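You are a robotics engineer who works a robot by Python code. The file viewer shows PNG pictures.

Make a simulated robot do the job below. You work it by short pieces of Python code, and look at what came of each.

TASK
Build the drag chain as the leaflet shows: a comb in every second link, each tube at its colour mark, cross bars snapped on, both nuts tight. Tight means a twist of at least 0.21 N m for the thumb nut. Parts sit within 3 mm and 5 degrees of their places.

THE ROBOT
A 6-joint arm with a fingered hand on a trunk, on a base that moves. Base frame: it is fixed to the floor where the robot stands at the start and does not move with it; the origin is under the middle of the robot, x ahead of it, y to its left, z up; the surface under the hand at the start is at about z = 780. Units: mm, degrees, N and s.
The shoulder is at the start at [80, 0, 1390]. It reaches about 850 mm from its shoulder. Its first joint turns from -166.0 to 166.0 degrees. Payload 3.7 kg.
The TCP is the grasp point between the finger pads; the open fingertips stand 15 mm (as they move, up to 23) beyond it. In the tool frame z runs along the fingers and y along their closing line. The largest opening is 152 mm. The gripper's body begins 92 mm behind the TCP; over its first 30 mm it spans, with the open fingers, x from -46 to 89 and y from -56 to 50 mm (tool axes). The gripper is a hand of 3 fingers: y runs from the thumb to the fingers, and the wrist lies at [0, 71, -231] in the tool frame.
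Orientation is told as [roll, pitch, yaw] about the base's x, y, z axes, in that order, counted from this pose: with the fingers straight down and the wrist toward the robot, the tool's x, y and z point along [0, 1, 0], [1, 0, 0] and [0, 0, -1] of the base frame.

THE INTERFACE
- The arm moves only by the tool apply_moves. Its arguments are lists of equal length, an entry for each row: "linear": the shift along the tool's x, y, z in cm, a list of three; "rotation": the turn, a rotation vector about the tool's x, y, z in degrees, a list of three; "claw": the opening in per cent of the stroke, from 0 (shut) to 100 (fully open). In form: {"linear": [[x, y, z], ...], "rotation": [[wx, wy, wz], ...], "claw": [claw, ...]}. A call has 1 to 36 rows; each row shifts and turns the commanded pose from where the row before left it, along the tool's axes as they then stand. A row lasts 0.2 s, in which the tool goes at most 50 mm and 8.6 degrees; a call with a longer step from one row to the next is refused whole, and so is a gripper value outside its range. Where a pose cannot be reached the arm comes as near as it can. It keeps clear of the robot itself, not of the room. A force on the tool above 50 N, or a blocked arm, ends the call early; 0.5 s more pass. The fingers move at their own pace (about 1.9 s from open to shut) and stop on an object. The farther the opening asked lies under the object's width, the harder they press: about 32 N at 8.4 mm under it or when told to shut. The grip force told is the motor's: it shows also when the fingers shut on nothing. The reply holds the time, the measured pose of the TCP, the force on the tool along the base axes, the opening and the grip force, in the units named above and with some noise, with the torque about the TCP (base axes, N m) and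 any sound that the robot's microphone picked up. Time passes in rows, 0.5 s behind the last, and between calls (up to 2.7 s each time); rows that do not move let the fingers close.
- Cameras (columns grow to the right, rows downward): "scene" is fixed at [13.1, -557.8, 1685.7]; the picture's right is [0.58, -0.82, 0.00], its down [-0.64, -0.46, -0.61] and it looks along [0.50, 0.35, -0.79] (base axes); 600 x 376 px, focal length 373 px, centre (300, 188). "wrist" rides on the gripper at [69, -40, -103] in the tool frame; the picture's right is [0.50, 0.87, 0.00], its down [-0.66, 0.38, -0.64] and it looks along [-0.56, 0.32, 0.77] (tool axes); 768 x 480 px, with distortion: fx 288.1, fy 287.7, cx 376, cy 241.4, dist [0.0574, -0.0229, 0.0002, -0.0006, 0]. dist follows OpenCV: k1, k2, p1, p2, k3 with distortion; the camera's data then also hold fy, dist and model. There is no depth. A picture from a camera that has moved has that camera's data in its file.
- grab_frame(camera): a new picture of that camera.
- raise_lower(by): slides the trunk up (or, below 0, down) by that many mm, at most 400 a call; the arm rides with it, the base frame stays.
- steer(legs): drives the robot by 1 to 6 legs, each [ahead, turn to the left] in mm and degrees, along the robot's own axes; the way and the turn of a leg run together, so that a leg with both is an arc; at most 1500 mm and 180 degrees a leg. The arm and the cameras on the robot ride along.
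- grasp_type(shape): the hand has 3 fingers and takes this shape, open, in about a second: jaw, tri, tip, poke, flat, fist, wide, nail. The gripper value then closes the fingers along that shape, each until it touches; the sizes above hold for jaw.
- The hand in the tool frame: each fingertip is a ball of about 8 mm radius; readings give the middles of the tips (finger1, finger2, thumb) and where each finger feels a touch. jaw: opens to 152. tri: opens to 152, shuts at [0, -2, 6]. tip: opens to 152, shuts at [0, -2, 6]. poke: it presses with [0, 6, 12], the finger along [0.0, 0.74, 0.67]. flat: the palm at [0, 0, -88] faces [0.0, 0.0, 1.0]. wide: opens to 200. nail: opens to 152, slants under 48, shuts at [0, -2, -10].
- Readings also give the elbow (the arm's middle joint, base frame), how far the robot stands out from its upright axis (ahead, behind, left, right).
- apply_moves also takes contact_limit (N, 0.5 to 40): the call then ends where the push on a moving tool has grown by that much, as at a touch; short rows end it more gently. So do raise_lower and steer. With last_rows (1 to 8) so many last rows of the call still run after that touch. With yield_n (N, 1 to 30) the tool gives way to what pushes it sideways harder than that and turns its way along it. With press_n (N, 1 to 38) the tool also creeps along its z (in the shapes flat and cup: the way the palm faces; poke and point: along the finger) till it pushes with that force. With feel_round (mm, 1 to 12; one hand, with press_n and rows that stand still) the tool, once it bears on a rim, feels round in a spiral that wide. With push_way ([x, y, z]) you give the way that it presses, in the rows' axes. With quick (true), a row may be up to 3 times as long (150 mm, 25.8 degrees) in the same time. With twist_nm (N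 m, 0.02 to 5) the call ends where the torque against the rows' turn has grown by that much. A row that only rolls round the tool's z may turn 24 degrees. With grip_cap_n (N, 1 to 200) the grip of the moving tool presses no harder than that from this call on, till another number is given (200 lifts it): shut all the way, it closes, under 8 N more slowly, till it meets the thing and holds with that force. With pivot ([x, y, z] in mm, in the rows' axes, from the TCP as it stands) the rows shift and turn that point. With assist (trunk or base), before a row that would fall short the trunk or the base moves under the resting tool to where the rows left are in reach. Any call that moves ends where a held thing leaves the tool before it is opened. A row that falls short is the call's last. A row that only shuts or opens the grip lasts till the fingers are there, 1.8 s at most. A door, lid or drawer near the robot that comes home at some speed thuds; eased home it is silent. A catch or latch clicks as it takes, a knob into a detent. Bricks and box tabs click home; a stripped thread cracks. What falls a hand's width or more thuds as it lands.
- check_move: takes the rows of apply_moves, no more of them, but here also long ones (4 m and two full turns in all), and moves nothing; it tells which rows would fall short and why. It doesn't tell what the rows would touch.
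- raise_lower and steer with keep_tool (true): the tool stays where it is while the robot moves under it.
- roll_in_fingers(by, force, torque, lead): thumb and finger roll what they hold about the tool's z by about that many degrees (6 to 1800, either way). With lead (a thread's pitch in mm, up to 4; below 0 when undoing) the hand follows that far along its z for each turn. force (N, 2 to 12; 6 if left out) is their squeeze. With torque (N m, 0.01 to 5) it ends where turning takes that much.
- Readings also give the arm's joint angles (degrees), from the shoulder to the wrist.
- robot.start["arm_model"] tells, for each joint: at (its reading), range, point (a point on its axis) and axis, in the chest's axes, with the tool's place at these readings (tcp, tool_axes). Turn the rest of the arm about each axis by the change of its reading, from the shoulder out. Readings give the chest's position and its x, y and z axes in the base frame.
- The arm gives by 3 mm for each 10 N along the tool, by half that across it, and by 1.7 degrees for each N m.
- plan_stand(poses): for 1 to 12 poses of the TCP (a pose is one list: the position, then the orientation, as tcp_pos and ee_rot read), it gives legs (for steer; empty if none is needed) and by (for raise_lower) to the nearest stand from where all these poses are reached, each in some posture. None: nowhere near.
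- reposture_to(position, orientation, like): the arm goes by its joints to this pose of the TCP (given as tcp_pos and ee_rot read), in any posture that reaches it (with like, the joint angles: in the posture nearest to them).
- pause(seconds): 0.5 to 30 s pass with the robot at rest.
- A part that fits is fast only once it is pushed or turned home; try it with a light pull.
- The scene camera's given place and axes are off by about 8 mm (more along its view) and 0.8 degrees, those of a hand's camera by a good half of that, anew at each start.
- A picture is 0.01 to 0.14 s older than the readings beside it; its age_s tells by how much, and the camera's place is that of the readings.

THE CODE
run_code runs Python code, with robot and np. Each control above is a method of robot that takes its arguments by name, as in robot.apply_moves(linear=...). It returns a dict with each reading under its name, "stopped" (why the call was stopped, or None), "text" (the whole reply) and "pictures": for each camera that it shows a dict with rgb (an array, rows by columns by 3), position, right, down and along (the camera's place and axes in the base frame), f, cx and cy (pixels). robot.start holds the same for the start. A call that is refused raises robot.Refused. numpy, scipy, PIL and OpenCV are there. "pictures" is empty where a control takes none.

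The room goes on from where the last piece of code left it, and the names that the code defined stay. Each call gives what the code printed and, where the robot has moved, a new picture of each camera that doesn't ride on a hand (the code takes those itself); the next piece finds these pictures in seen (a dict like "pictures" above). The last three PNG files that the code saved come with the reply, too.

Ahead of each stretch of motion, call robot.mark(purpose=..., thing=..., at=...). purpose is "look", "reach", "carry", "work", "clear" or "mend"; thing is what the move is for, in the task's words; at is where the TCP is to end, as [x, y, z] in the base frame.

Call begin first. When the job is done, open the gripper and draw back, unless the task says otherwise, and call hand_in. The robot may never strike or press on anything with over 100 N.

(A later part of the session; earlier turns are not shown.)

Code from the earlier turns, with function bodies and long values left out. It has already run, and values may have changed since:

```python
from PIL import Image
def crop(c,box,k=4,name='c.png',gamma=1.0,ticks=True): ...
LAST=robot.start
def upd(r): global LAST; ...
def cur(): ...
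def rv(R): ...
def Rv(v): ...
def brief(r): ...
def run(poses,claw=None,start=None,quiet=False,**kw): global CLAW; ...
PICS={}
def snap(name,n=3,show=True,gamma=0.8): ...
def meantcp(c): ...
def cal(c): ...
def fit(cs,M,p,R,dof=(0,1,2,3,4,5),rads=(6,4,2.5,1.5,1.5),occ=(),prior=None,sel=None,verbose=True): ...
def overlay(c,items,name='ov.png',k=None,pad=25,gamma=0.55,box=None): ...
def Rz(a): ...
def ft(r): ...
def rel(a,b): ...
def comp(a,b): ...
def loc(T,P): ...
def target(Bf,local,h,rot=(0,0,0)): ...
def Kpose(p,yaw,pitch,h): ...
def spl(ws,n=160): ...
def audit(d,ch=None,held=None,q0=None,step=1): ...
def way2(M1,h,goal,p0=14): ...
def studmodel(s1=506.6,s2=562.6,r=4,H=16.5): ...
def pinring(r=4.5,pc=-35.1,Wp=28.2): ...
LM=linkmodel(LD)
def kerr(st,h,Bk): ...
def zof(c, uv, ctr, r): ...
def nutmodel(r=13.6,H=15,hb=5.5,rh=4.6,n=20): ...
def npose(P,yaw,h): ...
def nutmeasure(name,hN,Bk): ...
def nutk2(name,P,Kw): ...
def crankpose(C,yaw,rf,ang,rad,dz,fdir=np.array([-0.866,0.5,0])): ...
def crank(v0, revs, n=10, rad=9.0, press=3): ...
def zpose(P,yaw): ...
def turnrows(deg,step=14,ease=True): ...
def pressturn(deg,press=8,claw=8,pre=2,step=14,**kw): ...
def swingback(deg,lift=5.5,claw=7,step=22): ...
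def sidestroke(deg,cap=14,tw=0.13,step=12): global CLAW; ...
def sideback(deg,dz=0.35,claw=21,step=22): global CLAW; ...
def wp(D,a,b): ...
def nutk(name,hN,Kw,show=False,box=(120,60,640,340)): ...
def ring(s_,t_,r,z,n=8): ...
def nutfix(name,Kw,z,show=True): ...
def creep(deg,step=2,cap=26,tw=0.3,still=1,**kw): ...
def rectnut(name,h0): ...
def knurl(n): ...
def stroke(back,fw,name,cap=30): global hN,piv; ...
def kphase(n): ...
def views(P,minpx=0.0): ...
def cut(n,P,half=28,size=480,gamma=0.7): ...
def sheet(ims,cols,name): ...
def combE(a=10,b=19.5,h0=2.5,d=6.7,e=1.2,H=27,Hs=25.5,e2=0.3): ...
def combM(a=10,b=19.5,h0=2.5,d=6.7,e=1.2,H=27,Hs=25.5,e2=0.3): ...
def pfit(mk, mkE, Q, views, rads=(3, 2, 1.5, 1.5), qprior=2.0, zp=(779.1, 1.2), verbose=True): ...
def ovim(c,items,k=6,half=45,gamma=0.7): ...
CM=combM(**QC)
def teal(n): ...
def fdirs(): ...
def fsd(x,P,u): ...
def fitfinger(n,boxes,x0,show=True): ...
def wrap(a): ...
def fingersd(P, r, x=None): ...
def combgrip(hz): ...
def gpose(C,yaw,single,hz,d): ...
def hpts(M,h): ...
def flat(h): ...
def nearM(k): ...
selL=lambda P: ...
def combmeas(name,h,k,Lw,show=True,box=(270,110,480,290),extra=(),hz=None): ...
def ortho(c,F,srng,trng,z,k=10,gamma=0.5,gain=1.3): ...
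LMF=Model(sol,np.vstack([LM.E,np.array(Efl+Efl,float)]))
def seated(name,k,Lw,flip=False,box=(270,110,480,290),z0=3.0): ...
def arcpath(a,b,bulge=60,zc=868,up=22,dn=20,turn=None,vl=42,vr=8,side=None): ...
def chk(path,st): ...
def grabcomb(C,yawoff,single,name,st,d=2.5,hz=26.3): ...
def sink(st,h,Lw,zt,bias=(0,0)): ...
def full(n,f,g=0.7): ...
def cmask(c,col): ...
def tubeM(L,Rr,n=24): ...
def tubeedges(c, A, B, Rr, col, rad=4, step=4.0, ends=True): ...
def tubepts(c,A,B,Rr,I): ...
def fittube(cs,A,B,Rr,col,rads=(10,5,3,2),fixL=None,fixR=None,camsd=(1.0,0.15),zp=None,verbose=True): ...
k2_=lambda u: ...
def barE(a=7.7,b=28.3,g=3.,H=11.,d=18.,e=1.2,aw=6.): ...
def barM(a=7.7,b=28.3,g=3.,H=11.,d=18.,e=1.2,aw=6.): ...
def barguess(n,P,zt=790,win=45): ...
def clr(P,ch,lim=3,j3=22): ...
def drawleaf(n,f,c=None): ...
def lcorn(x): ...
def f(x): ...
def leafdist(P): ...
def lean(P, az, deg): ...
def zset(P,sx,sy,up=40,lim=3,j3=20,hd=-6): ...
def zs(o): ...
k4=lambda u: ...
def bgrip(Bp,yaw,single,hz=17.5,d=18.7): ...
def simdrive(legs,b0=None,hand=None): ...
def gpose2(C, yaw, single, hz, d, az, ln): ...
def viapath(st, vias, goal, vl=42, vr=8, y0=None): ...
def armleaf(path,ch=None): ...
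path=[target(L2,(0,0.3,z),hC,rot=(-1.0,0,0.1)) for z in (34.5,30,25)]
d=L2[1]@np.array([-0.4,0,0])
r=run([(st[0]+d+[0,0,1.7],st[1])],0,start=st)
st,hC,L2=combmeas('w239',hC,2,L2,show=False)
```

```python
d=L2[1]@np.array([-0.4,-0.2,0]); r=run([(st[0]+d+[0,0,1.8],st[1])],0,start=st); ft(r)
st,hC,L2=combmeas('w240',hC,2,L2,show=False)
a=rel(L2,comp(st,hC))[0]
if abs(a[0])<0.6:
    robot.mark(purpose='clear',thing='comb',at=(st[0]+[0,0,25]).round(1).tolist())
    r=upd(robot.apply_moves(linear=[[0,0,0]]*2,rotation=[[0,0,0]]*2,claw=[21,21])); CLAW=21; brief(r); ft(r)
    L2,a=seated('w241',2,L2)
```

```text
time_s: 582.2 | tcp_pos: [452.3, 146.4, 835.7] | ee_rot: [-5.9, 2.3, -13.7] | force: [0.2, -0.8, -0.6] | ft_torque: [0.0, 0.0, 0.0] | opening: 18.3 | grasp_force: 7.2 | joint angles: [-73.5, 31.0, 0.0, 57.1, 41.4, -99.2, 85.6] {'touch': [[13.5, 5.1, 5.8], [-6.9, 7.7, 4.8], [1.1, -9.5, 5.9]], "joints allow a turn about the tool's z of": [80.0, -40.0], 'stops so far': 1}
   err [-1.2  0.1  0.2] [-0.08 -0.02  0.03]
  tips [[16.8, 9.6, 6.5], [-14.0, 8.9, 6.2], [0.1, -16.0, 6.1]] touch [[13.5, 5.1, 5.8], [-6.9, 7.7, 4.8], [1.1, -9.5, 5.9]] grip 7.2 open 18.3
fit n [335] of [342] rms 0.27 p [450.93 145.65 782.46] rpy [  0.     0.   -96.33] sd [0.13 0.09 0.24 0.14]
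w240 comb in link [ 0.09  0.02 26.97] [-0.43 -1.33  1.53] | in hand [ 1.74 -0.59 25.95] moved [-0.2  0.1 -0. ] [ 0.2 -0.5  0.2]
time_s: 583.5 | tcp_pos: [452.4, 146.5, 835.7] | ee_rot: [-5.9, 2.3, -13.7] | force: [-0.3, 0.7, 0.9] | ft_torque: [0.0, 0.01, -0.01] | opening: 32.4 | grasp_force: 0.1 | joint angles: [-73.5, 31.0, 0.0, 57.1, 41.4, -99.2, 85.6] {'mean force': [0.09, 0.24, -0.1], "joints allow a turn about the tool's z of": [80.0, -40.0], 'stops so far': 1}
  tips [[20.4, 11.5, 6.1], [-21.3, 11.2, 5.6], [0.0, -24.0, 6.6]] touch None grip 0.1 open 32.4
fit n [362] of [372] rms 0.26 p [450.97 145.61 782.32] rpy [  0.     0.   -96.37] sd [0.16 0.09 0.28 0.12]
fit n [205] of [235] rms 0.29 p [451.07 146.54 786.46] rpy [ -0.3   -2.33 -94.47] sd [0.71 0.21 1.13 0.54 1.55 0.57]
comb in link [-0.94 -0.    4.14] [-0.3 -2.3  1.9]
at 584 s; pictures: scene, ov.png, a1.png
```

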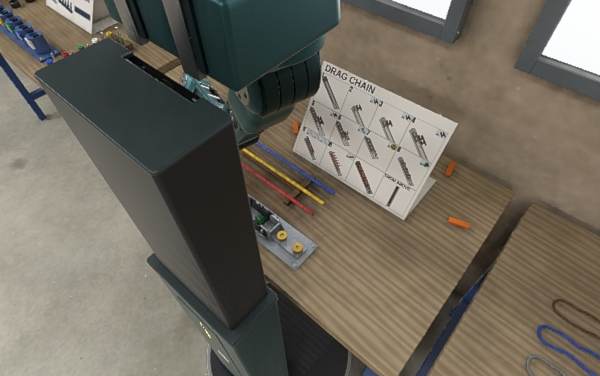

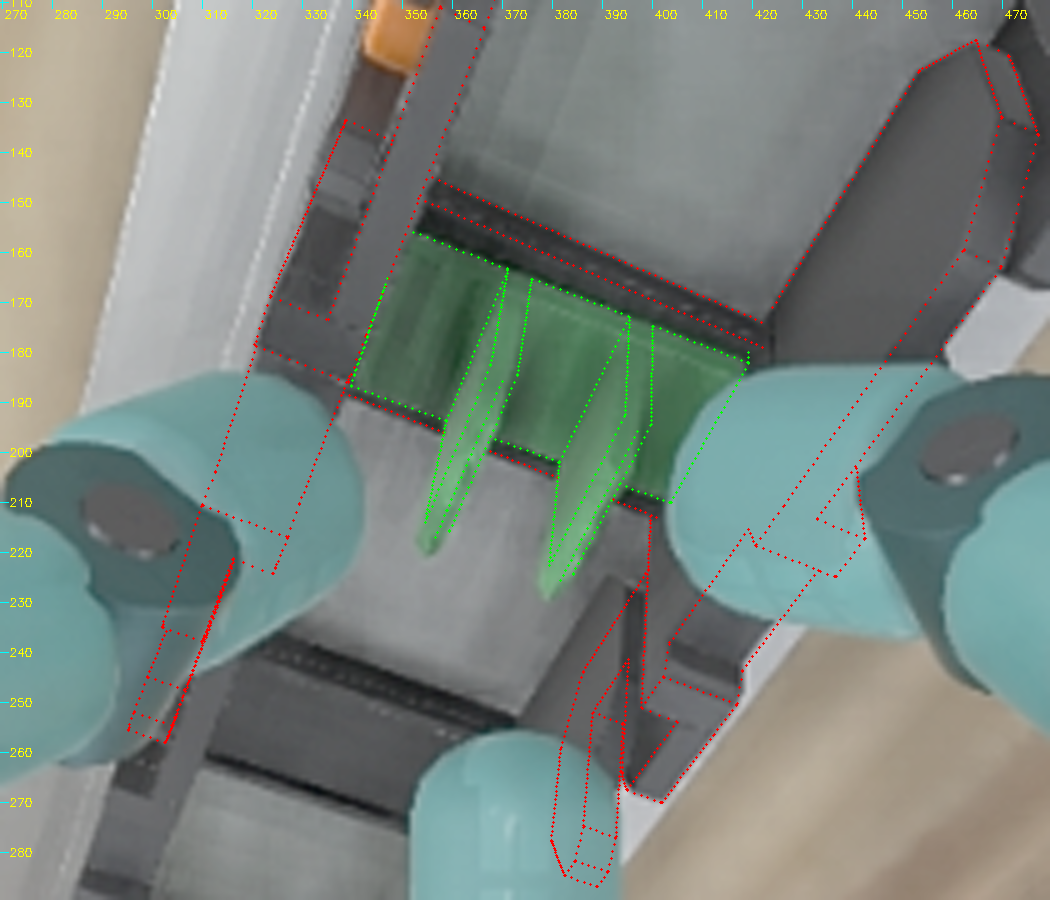

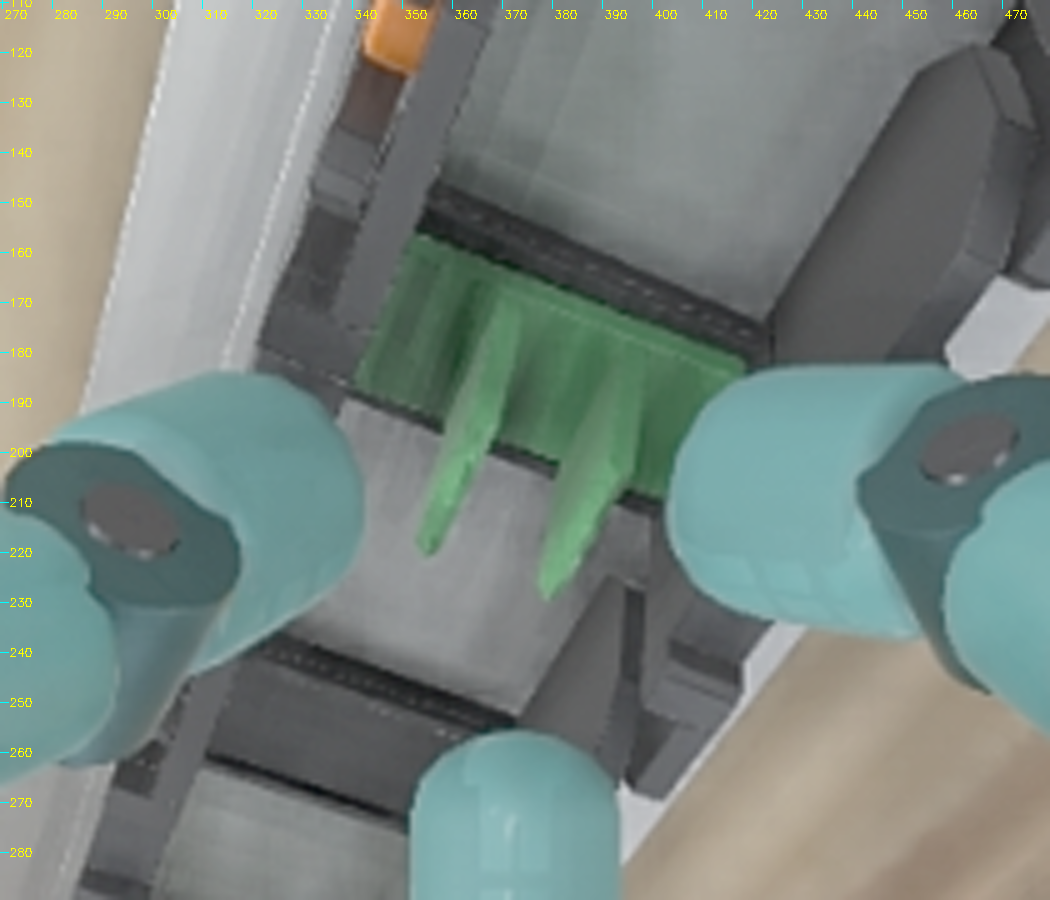

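```python
c=cal('w241'); C=comp(L2,(np.array([0.0,0,3.]),Rz(1.5)))
C=fit(c,CM,*C,dof=(0,1,5),rads=(2,1.5,1.2),occ=[(LM,*L2)]); print(rel(L2,C)[0],rv(rel(L2,C)[1]))
C_=fit(c,CM,*C,rads=(1.5,1.2,1.2),occ=[(LM,*L2)],prior=[3,2,1.5,3,8,4]); print(rel(L2,C_)[0],rv(rel(L2,C_)[1]))
overlay(c,[(CM,*C)],'ov.png',k=10,gamma=0.55,box=(330,140,430,240))
Image.fromarray(ortho(c,L2,(-17,17),(-22,22),5.5,k=16,gamma=0.5,gain=1.5)).save('a2.png')
```

```text
fit n [188] of [237] rms 0.29 p [451.22 146.21 785.32] rpy [  0.     0.   -94.03] sd [0.15 0.1  0.62]
[-0.62678605  0.18230899  3.        ] [0.         0.         2.34348694]
fit n [184] of [235] rms 0.25 p [451.1  146.44 786.3 ] rpy [ -0.2   -2.44 -94.33] sd [0.69 0.21 1.13 0.54 1.55 0.58]
[-0.84010886  0.03380436  3.97991401] [-0.15954772 -2.44571696  2.03877309]
at 584 s; pictures: ov.png, a2.png
```

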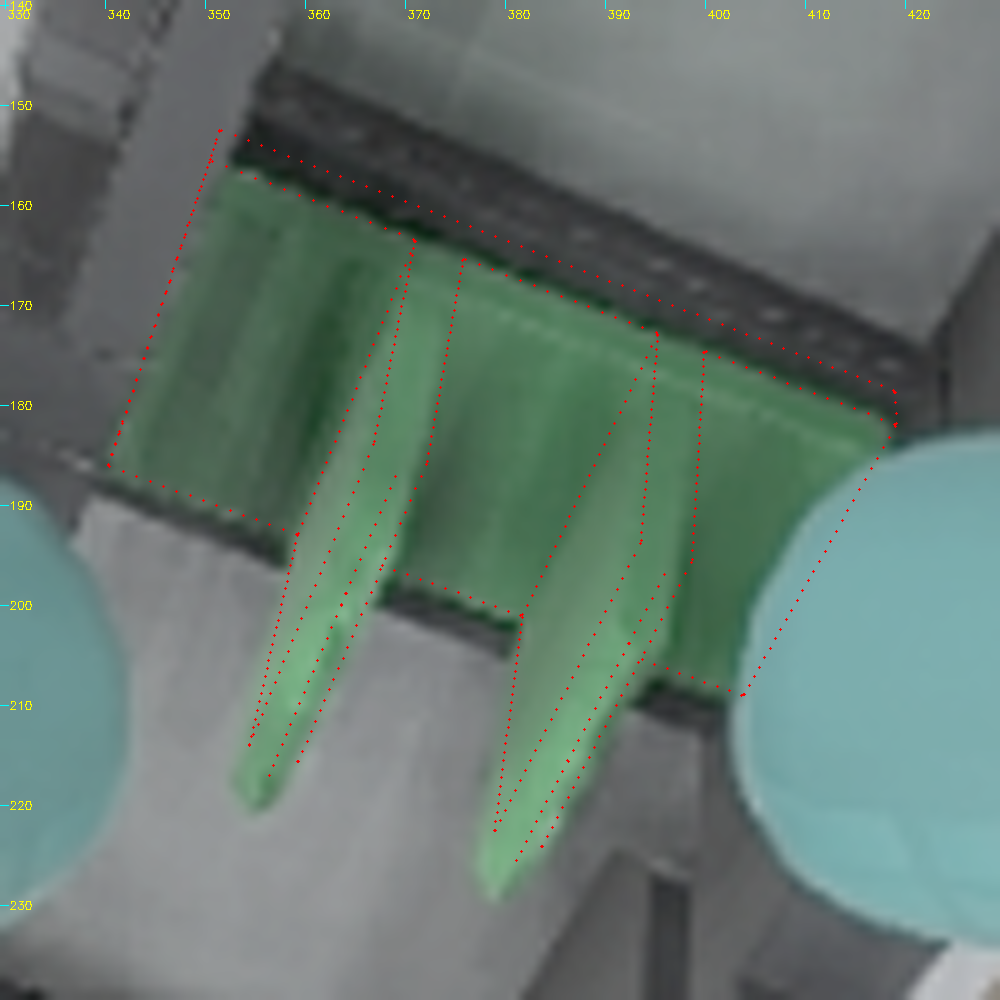

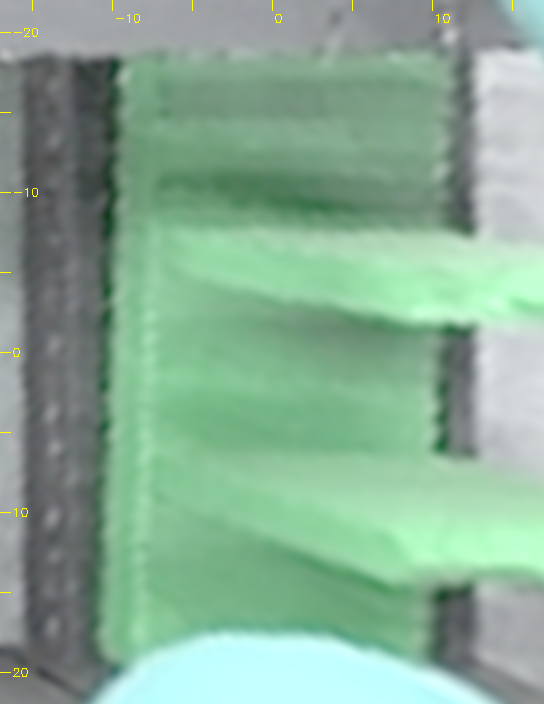

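```python
C=comp(L2,(np.array([-0.2,0,4.2]),Rv([0,5,2])))
C_=fit(c,CM,*C,rads=(2,1.5,1.2,1.2),occ=[(LM,*L2)],prior=[3,2,1.5,3,8,4]); print(rel(L2,C_)[0],rv(rel(L2,C_)[1]))
overlay(c,[(CM,*C_)],'ov.png',k=10,gamma=0.55,box=(330,140,430,240)); print(rel(L2,meantcp(PICS['w241']))[0])
```

```text
fit n [230] of [259] rms 0.2 p [451.16 146.36 787.35] rpy [  0.06   7.15 -94.31] sd [0.66 0.17 0.8  0.44 1.23 0.42]
[-0.76470683  0.10927492  5.02400484] [-0.07091253  7.15123602  2.06036483]
[-0.70645098  1.82455068 53.04111057]
at 584 s; pictures: ov.png
```

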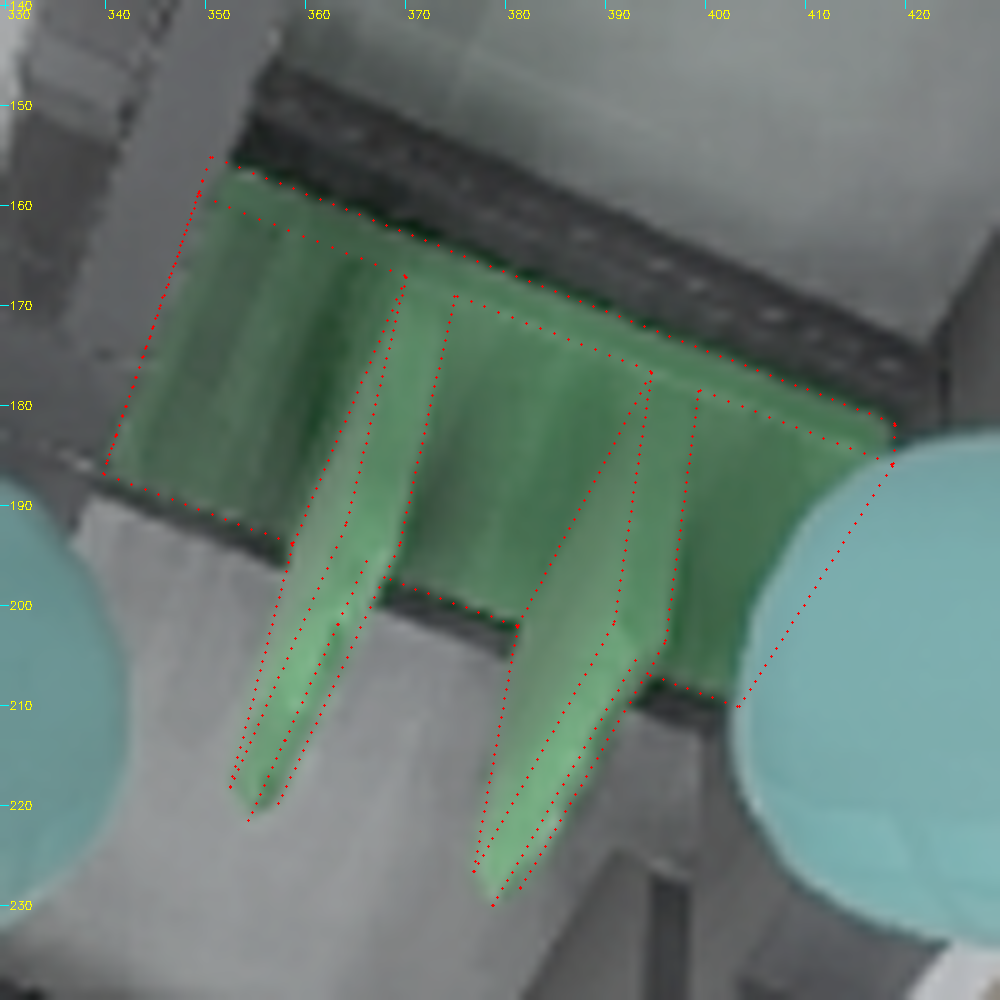

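```python
st=meantcp(PICS['w241'])
tips=comp(L2,(np.array([-3.0,1.5,42.3]),np.eye(3)))[0]; tp=tips-st[1]@[0,0,6]
robot.mark(purpose='mend',thing='comb',at=(tp-[0,0,2]).round(1).tolist())
r=run([(tp+[0,0,3.5],st[1]),(tp+[0,0,1.5],st[1]),(tp+[0,0,0.8],st[1])],0,start=st,grip_cap_n=5,quiet=True)
dn=(st[1].T@[0,0,-0.2]).tolist()
r=upd(robot.apply_moves(linear=[dn]*3,rotation=[[0,0,0]]*3,claw=[0]*3,contact_limit=1.5)); brief(r); ft(r)
d=st[1].T@(L2[1]@np.array([1.7,0,0]))/10/3
r=upd(robot.apply_moves(linear=[[float(x) for x in d]]*3+[[0,0,0]],rotation=[[0,0,0.8]]*3+[[0,0,0]],claw=[0]*4,press_n=2.5)); brief(r)
snap('w242',5,show=False); c=cal('w242')
L2=fit(c,LMF,*L2,dof=(0,1,2,5),rads=(6,4,2,1.5),occ=[(CM,*C_)],prior=[3,3,1,1,1,0.5],sel=selL); print(rel(L2,meantcp(PICS['w242']))[0])
Image.fromarray(ortho(c,L2,(-17,17),(-22,22),5.5,k=16,gamma=0.5,gain=1.5)).save('a2.png'); crop(c,(310,120,450,230),8,'a1.png',gamma=0.55)
```

```text
time_s: 585.6 | tcp_pos: [452.8, 149.2, 831.3] | ee_rot: [-6.0, 2.4, -13.7] | force: [-1.1, 0.1, 0.6] | ft_torque: [-0.04, 0.0, 0.0] | opening: 0.0 | grasp_force: 4.5 | joint angles: [-73.6, 31.9, 0.0, 54.4, 41.2, -97.9, 84.5] {'stopped': "stopped in row 3: the force on the tool changed by as much as was asked; the commanded pose now lies on the row's line, as far along as the tool got", "joints allow a turn about the tool's z of": [80.0, -40.0], 'stops so far': 1, 'stopped in row 3': "the force on the tool changed by as much as was asked; the commanded pose now lies on the row's line, as far along as the tool got"}
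  tips [[6.5, 4.3, 6.7], [-7.1, 3.4, 6.4], [-0.8, -6.1, 6.7]] touch None grip 4.5 open 0.0
time_s: 586.7 | tcp_pos: [454.3, 147.8, 830.7] | ee_rot: [-5.6, 2.5, -16.1] | force: [-0.2, 0.2, 2.1] | ft_torque: [-0.01, -0.03, -0.01] | opening: 0.0 | grasp_force: 4.6 | joint angles: [-73.3, 30.5, 0.0, 56.7, 41.6, -97.0, 86.6] {"joints allow a turn about the tool's z of": [80.0, -40.0], 'stops so far': 1}
fit n [362] of [396] rms 0.26 p [451.97 146.77 782.42] rpy [  0.     0.   -96.27] sd [0.11 0.07 0.2  0.13]
[-1.13983116  1.92371159 47.3943328 ]
at 587 s; pictures: scene, a2.png, a1.png
```

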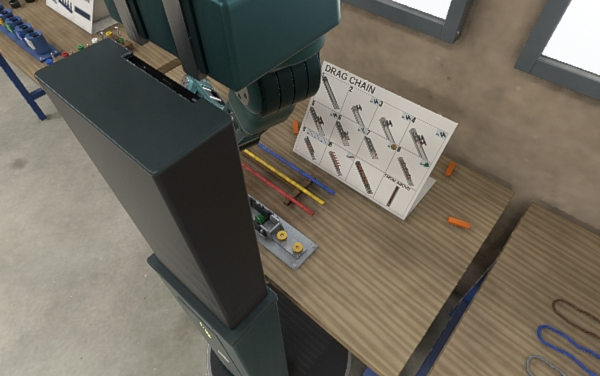

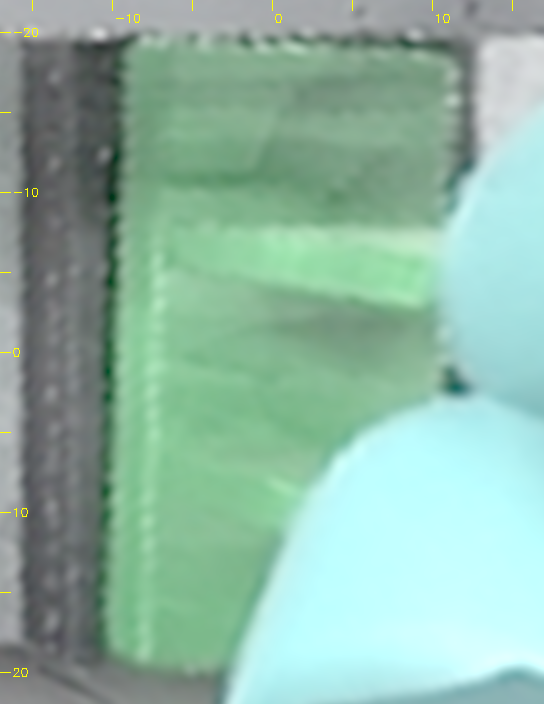

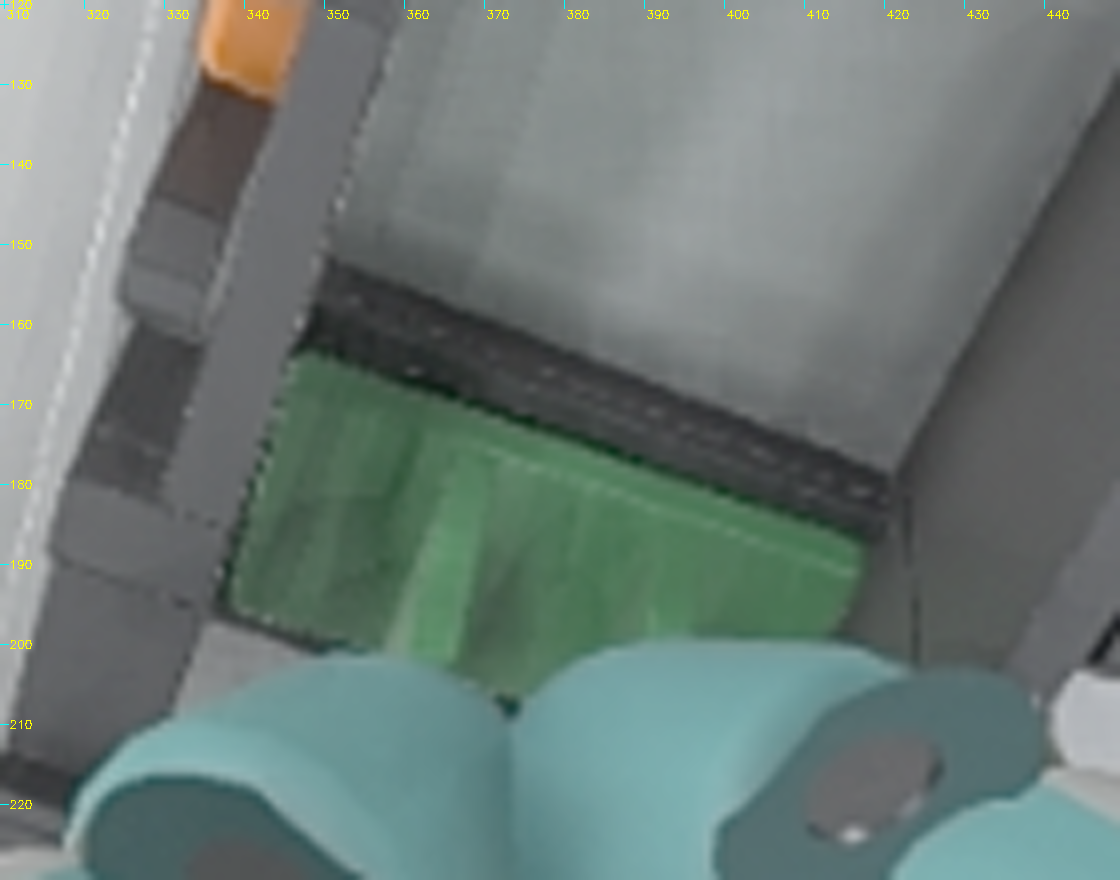

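```python
C_=fit(c,CM,*comp(L2,(np.array([-0.4,0,5.0]),Rv([0,8,2]))),rads=(2,1.5,1.2,1.2),occ=[(LM,*L2)],prior=[3,2,0.5,3,8,4]); a=rel(L2,C_); print(a[0],rv(a[1]))
print('corners',(np.array([[s,t,0] for s in(-9.8,9.8) for t in(-19.2,19.2)])@a[1].T+a[0]).round(2))
st=meantcp(PICS['w242']); print('balls',loc(L2,np.array(LAST['fingertips'])@st[1].T+st[0]).round(1)); print('tooth tops',(np.array([[s,t,24.3] for s in(-9.8,9.8) for t in(-6.8,6.8)])@a[1].T+a[0]).round(1))
overlay(c,[(CM,*C_)],'ov.png',k=10,gamma=0.55,box=(330,140,430,240))
```

```text
fit n [105] of [122] rms 0.21 p [452.01 147.15 787.37] rpy [  0.26   7.06 -94.18] sd [0.51 0.16 0.49 0.78 2.3  0.62]
[-0.38312837 -0.0028688   4.95248281] [0.12962488 7.06665611 2.07496819]
corners [[ -9.41 -19.55   6.07]
 [-10.79  18.83   6.24]
 [ 10.03 -18.83   3.66]
 [  8.65  19.54   3.83]]
balls [[-6.2  6.8 39.9]
 [ 7.   3.7 41.6]
 [-0.8 -4.6 41.1]]
tooth tops [[-6.9 -7.2 30.2]
 [-7.4  6.4 30.3]
 [12.6 -6.4 27.8]
 [12.1  7.1 27.9]]
at 587 s; pictures: ov.png
```

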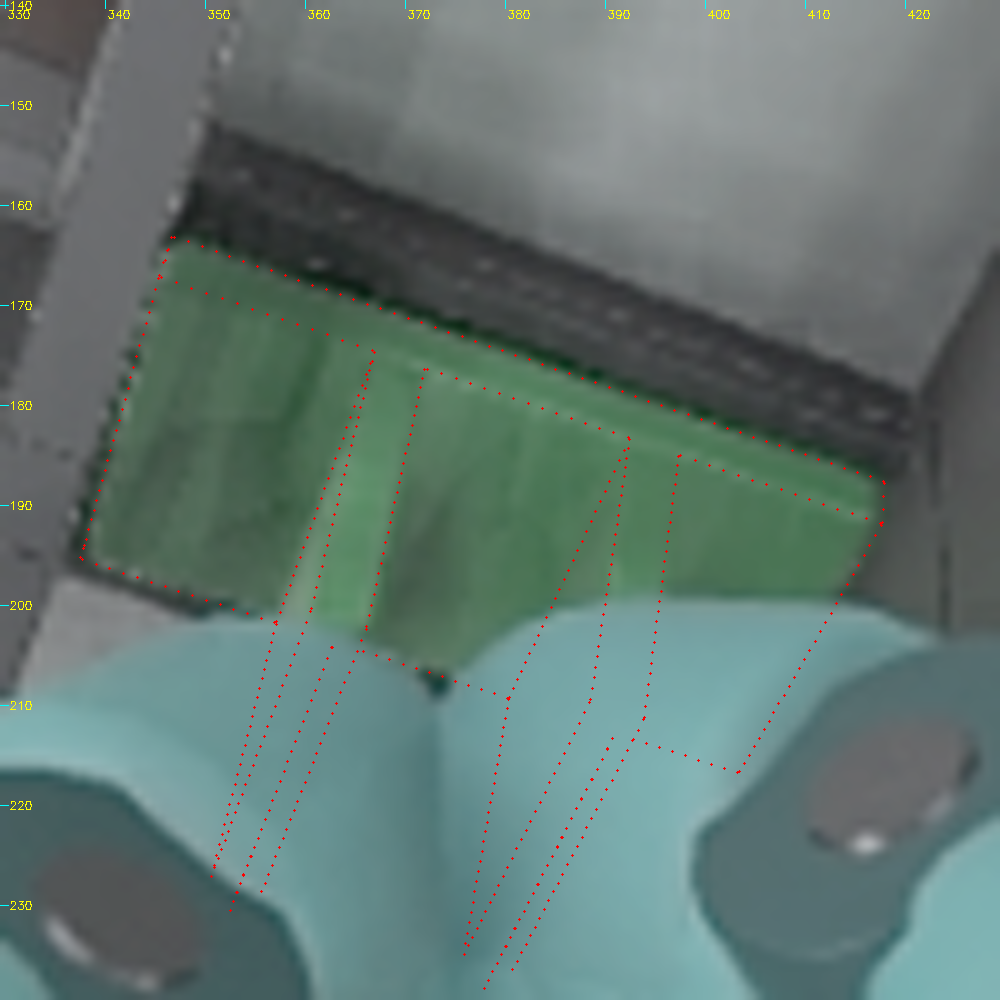

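```python
d=st[1].T@(L2[1]@np.array([1.6,0.3,0]))/10/3
r=upd(robot.apply_moves(linear=[[float(x) for x in d]]*3+[[0,0,0]],rotation=[[0,0,0.7]]*3+[[0,0,0]],claw=[0]*4,press_n=3)); brief(r)
def under(name,Lw,guess):
    snap(name,5,show=False); c=cal(name); st=meantcp(PICS[name])
    Lw=fit(c,LMF,*Lw,dof=(0,1,2,5),rads=(6,4,2,1.5),occ=[(CM,*comp(Lw,guess))],prior=[3,3,1,1,1,0.5],sel=selL); print('tcp',rel(Lw,st)[0].round(2))
    C_=fit(c,CM,*comp(Lw,guess),rads=(3,2,1.5,1.2),occ=[(LM,*Lw)],prior=[3,2,0.8,3,8,4]); a=rel(Lw,C_); print(a[0].round(2),rv(a[1]).round(1))
    print('corners',(np.array([[s,t,0] for s in(-9.8,9.8) for t in(-19.2,19.2)])@a[1].T+a[0]).round(2).tolist())
    overlay(c,[(CM,*C_)],'ov.png',k=8,gamma=0.55,box=(320,130,440,240)); Image.fromarray(ortho(c,Lw,(-17,17),(-22,22),5.5,k=16,gamma=0.5,gain=1.5)).save('a2.png'); return st,Lw,a
st,L2,a=under('w243',L2,a)
```

```text
time_s: 587.8 | tcp_pos: [454.1, 144.3, 829.6] | ee_rot: [-5.9, 2.1, -18.2] | force: [0.0, 0.1, 2.7] | ft_torque: [0.0, 0.0, 0.01] | opening: 0.0 | grasp_force: 4.3 | joint angles: [-73.2, 29.5, 0.0, 58.4, 41.7, -96.2, 88.7] {"joints allow a turn about the tool's z of": [80.0, -40.0], 'stops so far': 1}
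fit n [394] of [419] rms 0.26 p [451.68 145.49 782.53] rpy [  0.     0.   -96.31] sd [0.12 0.07 0.21 0.12]
tcp [ 0.68  1.97 46.85]
fit n [117] of [134] rms 0.21 p [451.76 144.98 787.35] rpy [  0.22   1.15 -94.21] sd [0.53 0.17 0.7  0.74 2.2  0.61]
[0.5  0.13 4.82] [0.2 1.1 2.1]
corners [[-8.59, -19.41, 4.94], [-9.99, 18.96, 5.09], [10.99, -18.69, 4.55], [9.59, 19.68, 4.69]]
at 588 s; pictures: scene, ov.png, a2.png
```

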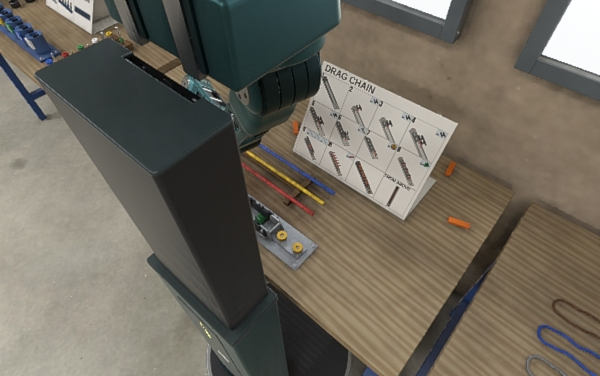

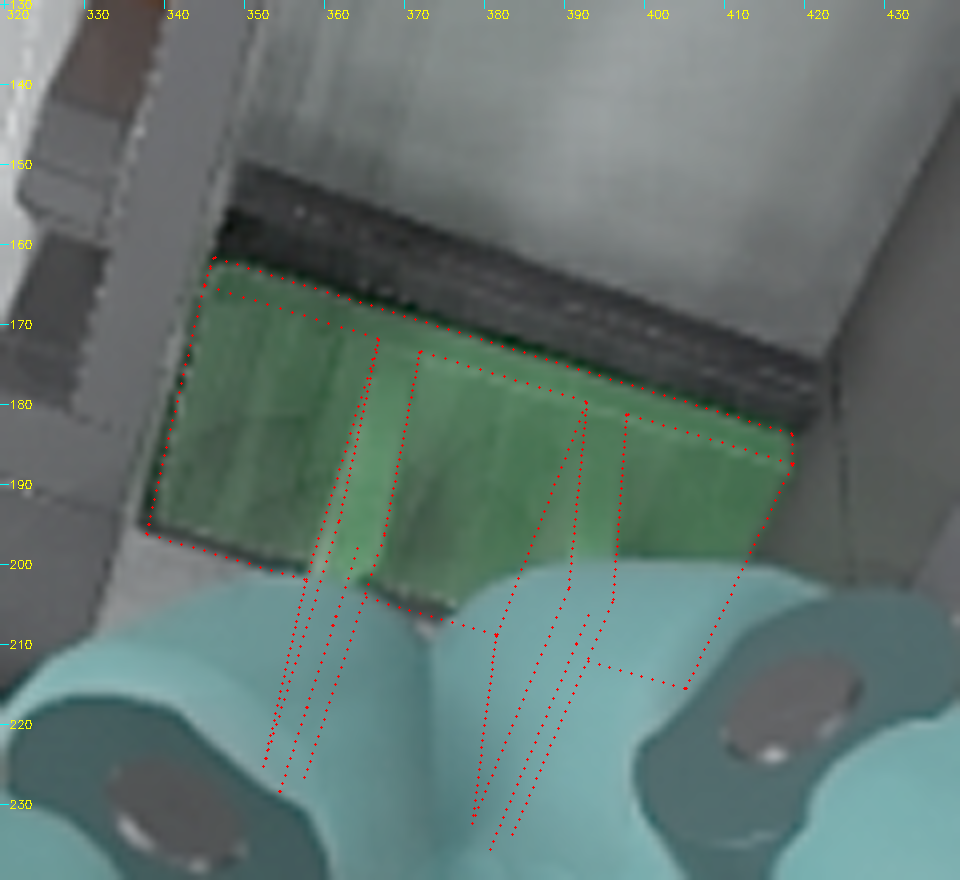

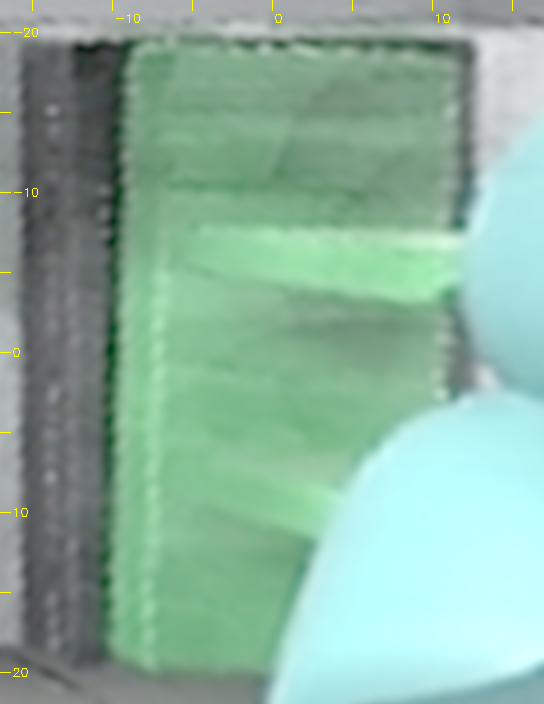

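```python
d=st[1].T@(L2[1]@np.array([0,0.6,0]))/10/3
r=upd(robot.apply_moves(linear=[[0,0,0]]*2+[[float(x) for x in d]]*3+[[0,0,0]],rotation=[[0,0,0]]*2+[[0,0,1.2]]*3+[[0,0,0]],claw=[0]*6,press_n=9)); brief(r)
st,L2,a=under('w244',L2,(np.array([0.2,0,3.8]),Rv([0,2,1.5])))
```

```text
time_s: 589.2 | tcp_pos: [453.8, 145.4, 828.4] | ee_rot: [-6.0, 1.5, -21.5] | force: [-1.1, -0.1, 9.3] | ft_torque: [-0.02, 0.03, 0.01] | opening: 0.0 | grasp_force: 4.8 | joint angles: [-73.2, 28.9, 0.0, 59.4, 41.5, -94.3, 91.4] {"joints allow a turn about the tool's z of": [70.0, -50.0], 'stops so far': 1}
fit n [387] of [402] rms 0.28 p [450.94 145.36 782.03] rpy [  0.     0.   -96.17] sd [0.14 0.07 0.24 0.13]
tcp [ 0.01  2.58 46.23]
fit n [110] of [127] rms 0.24 p [450.96 145.86 786.08] rpy [  0.52  -3.05 -94.68] sd [0.56 0.18 0.75 0.66 2.15 0.58]
[-0.5  -0.03  4.05] [ 0.6 -3.   1.5]
corners [[-9.77, -19.47, 3.36], [-10.79, 18.91, 3.7], [9.79, -18.96, 4.4], [8.77, 19.42, 4.75]]
at 589 s; pictures: scene, ov.png, a2.png
```

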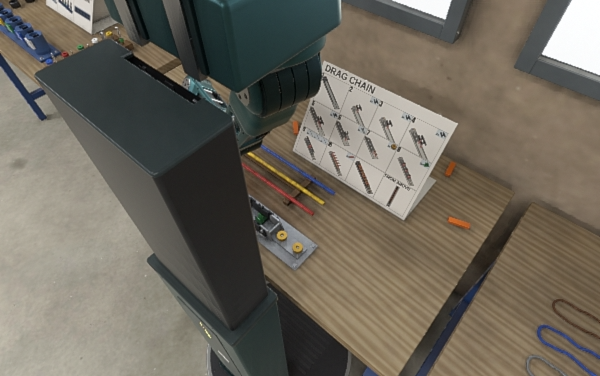

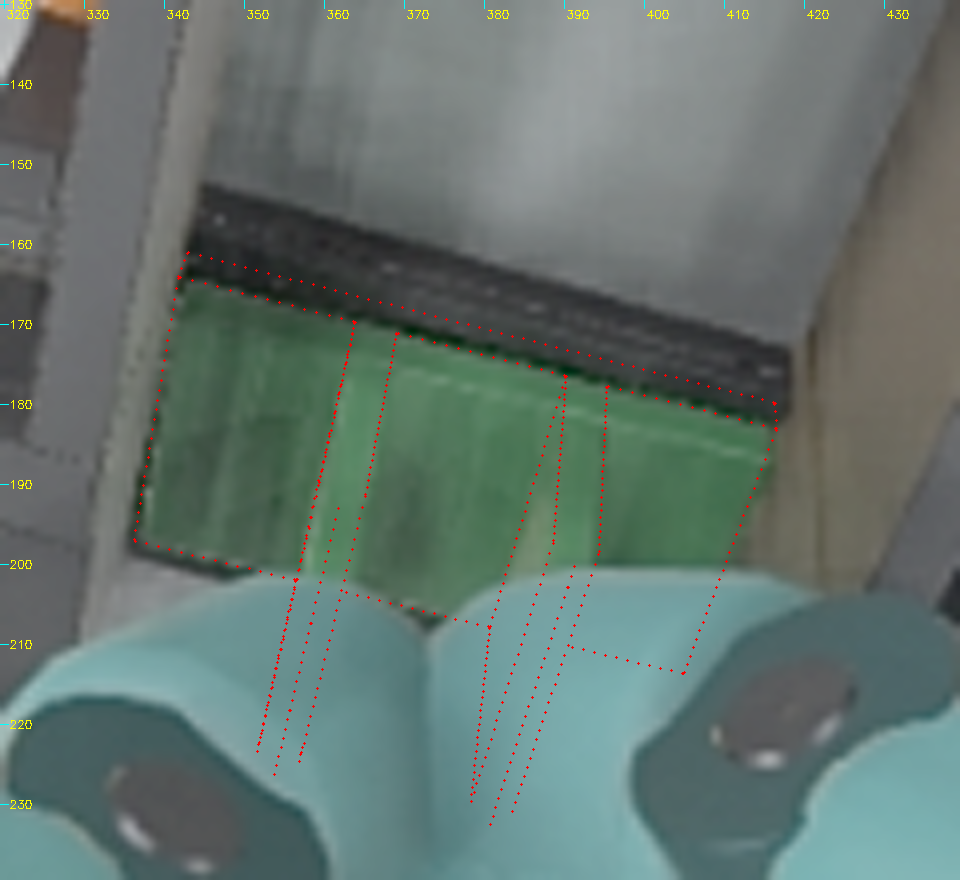

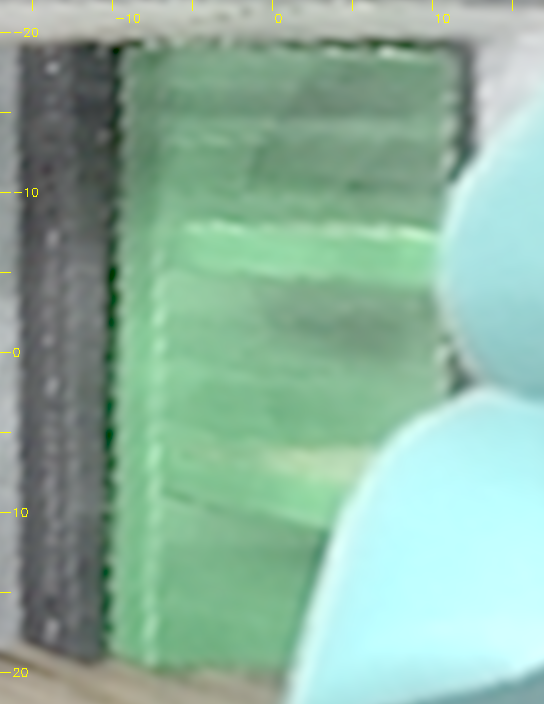

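```python
st=cur()
r=run([(st[0]+[0,0,5],st[1]),(st[0]+[0,0,11],st[1]),(st[0]+[0,0,12],st[1])],[0,16,22],start=st)
snap('w245',5,show=False); c=cal('w245'); st=meantcp(PICS['w245'])
L2=fit(c,LMF,*L2,dof=(0,1,2,5),rads=(6,4,2,1.5),occ=[(CM,*comp(L2,a))],prior=[3,3,1,1,1,0.5],sel=selL); print('tcp',rel(L2,st)[0].round(2))
ims=[]
for g in ((np.array([0.,0,3.0]),Rv([0,0,1.5])),(np.array([0.,0,4.6]),Rv([0,7,1.5]))):
    C_=fit(c,CM,*comp(L2,g),rads=(2,1.5,1.2),occ=[(LM,*L2)],prior=[3,2,0.8,3,8,4]); a=rel(L2,C_); print(a[0].round(2),rv(a[1]).round(1))
    overlay(c,[(CM,*C_)],'/tmp/_o.png',k=7,gamma=0.55,box=(325,125,435,235)); ims.append(np.array(Image.open('/tmp/_o.png')))
Image.fromarray(np.hstack(ims)).save('a1.png'); Image.fromarray(ortho(c,L2,(-17,17),(-22,22),5.5,k=16,gamma=0.5,gain=1.5)).save('a2.png')
```

```text
time_s: 590.3 | tcp_pos: [454.2, 144.9, 836.6] | ee_rot: [-5.9, 1.4, -21.6] | force: [-0.2, 0.0, -0.1] | ft_torque: [0.01, 0.02, -0.02] | opening: 30.9 | grasp_force: 0.1 | joint angles: [-73.1, 28.4, 0.0, 62.3, 41.5, -96.2, 93.0] {"joints allow a turn about the tool's z of": [70.0, -60.0], 'stops so far': 1}
   err [ 0.4 -0.5 -3.8] [ 0.06 -0.13 -0.1 ]
fit n [349] of [378] rms 0.24 p [450.77 146.   781.84] rpy [  0.     0.   -96.17] sd [0.15 0.08 0.27 0.13]
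tcp [ 1.07  3.55 54.43]
fit n [221] of [260] rms 0.24 p [450.99 146.1  785.31] rpy [  0.04  -2.95 -94.45] sd [0.45 0.15 0.7  0.46 1.4  0.43]
[-0.12  0.21  3.47] [ 0.1 -2.9  1.7]
fit n [259] of [286] rms 0.22 p [450.92 146.55 787.03] rpy [ -0.4    7.32 -94.56] sd [0.52 0.13 0.6  0.41 1.25 0.42]
[-0.56  0.08  5.2 ] [-0.5  7.3  1.6]
at 590 s; pictures: scene, _o.png, a1.png, a2.png
```

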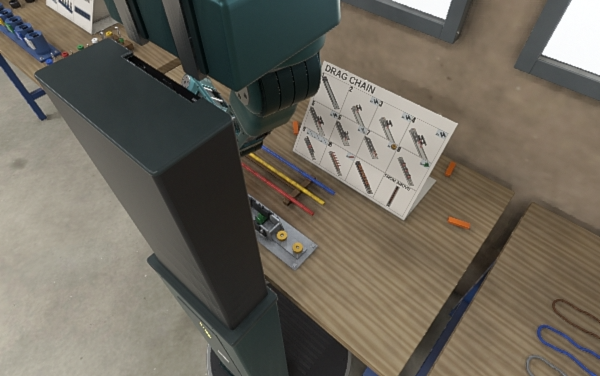

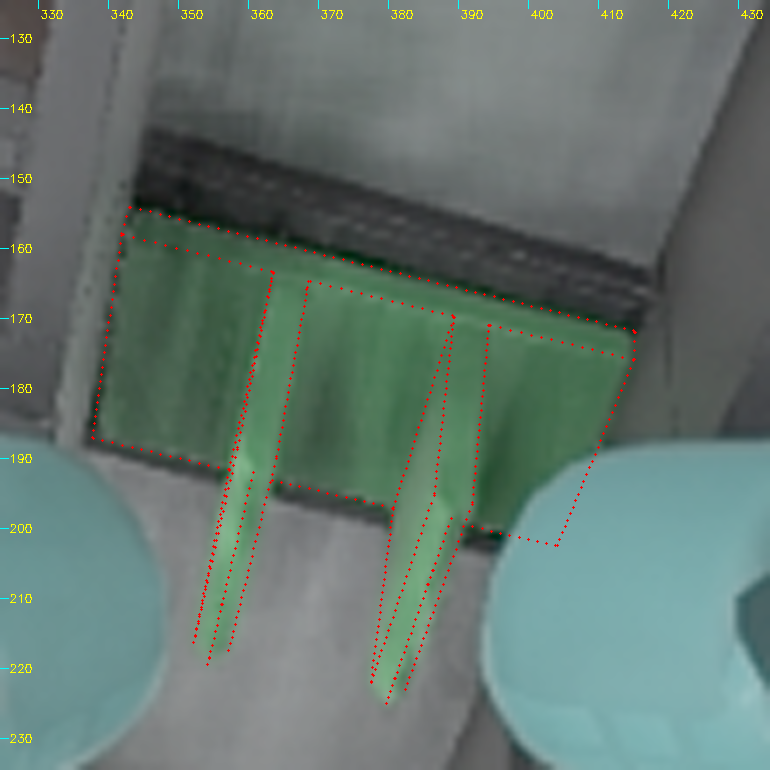

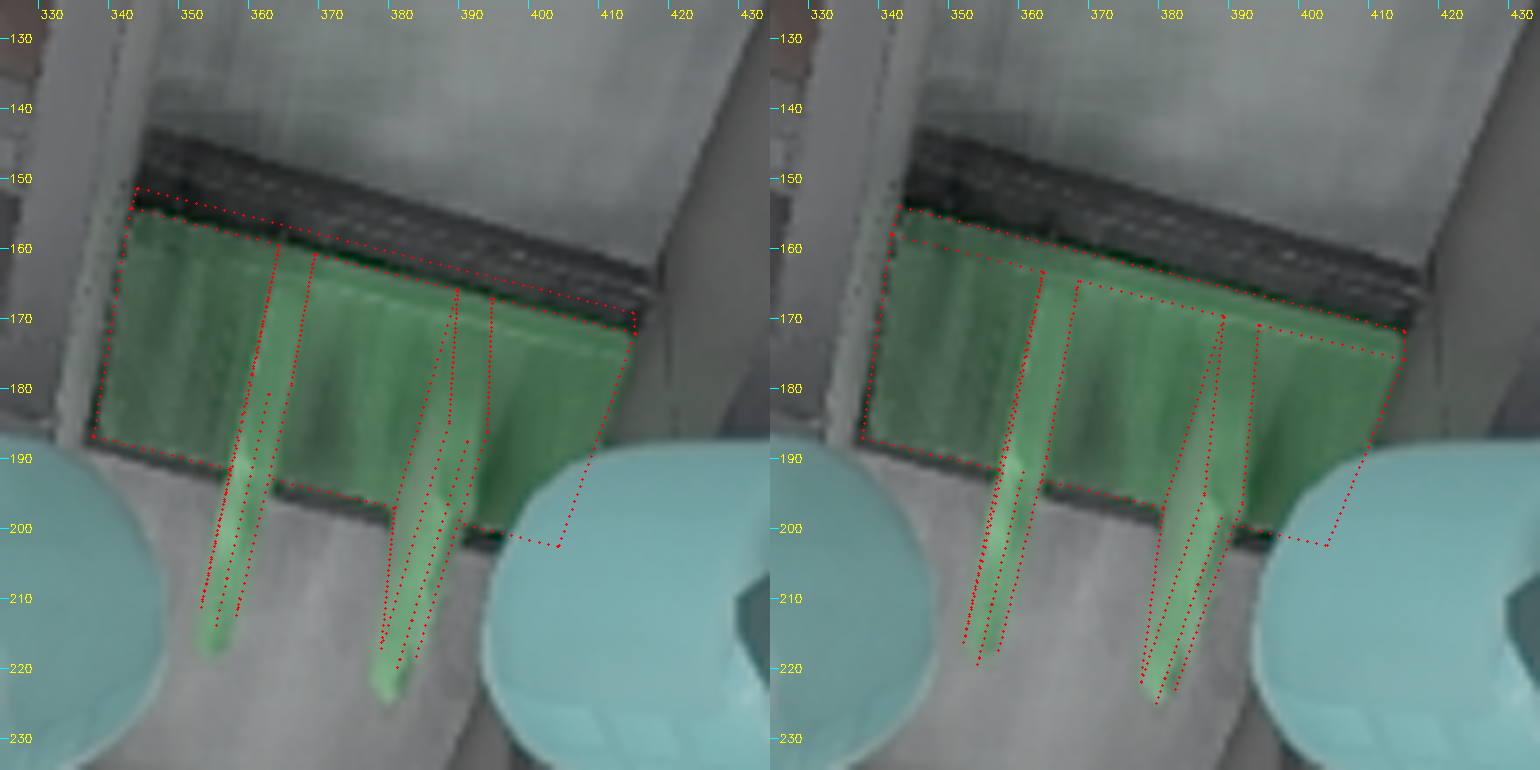

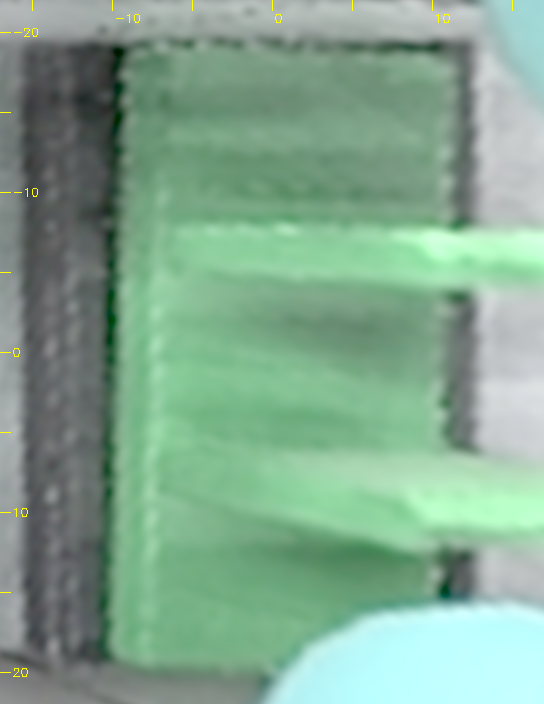

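```python
corner=a[0]+a[1]@[-9.8,6.8,24.3]; print(corner)
f1=np.array([np.cos(np.radians(30))*12,6.0,6.3]); ball=comp(L2,(corner+[-2.8,1.8,12.0],np.eye(3)))[0]; tp=ball-st[1]@f1
print(loc(L2,np.array([[10.4,6,6.3],[-10.4,6,6.3],[0,-12.5,6]])@st[1].T+tp).round(1))
robot.mark(purpose='mend',thing='comb',at=(tp-[0,0,3]).round(1).tolist())
r=run([(tp+[0,0,3],st[1]),(tp+[0,0,0.5],st[1]),(tp,st[1])],6,start=st); ft(r)
snap('w246',5,show=False); c=cal('w246'); st=meantcp(PICS['w246'])
L2=fit(c,LMF,*L2,dof=(0,1,2,5),rads=(6,4,2,1.5),occ=[(CM,*comp(L2,a))],prior=[3,3,1,1,1,0.5],sel=selL); print('balls',loc(L2,np.array(LAST['fingertips'])@st[1].T+st[0]).round(1))
crop(c,(310,130,450,270),7,'a1.png',gamma=0.55)
```

```text
[-7.3834289   6.86400679 30.50052075]
[[-10.2   8.7  42.5]
 [  9.8   3.2  44.7]
 [ -5.2 -11.9  44.3]]
time_s: 591.4 | tcp_pos: [451.8, 148.8, 833.4] | ee_rot: [-5.9, 1.4, -21.6] | force: [-0.6, 0.0, -0.1] | ft_torque: [-0.05, 0.02, -0.06] | opening: 12.5 | grasp_force: 4.9 | joint angles: [-73.7, 29.1, 0.0, 60.0, 41.5, -94.7, 92.5] {"joints allow a turn about the tool's z of": [70.0, -50.0], 'stops so far': 1}
   err [0.3 0.5 1.6] [ 0.02 -0.07  0.01]
  tips [[9.9, 6.2, 5.0], [-10.8, 5.5, 4.8], [-0.2, -12.7, 5.2]] touch None grip 4.9 open 12.5
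fit n [337] of [370] rms 0.25 p [450.55 145.76 782.93] rpy [  0.     0.   -96.23] sd [0.15 0.09 0.25 0.13]
balls [[-10.2   8.4  44.2]
 [  9.5   2.3  46.5]
 [ -5.5 -12.4  45.5]]
at 591 s; pictures: scene, a1.png
```

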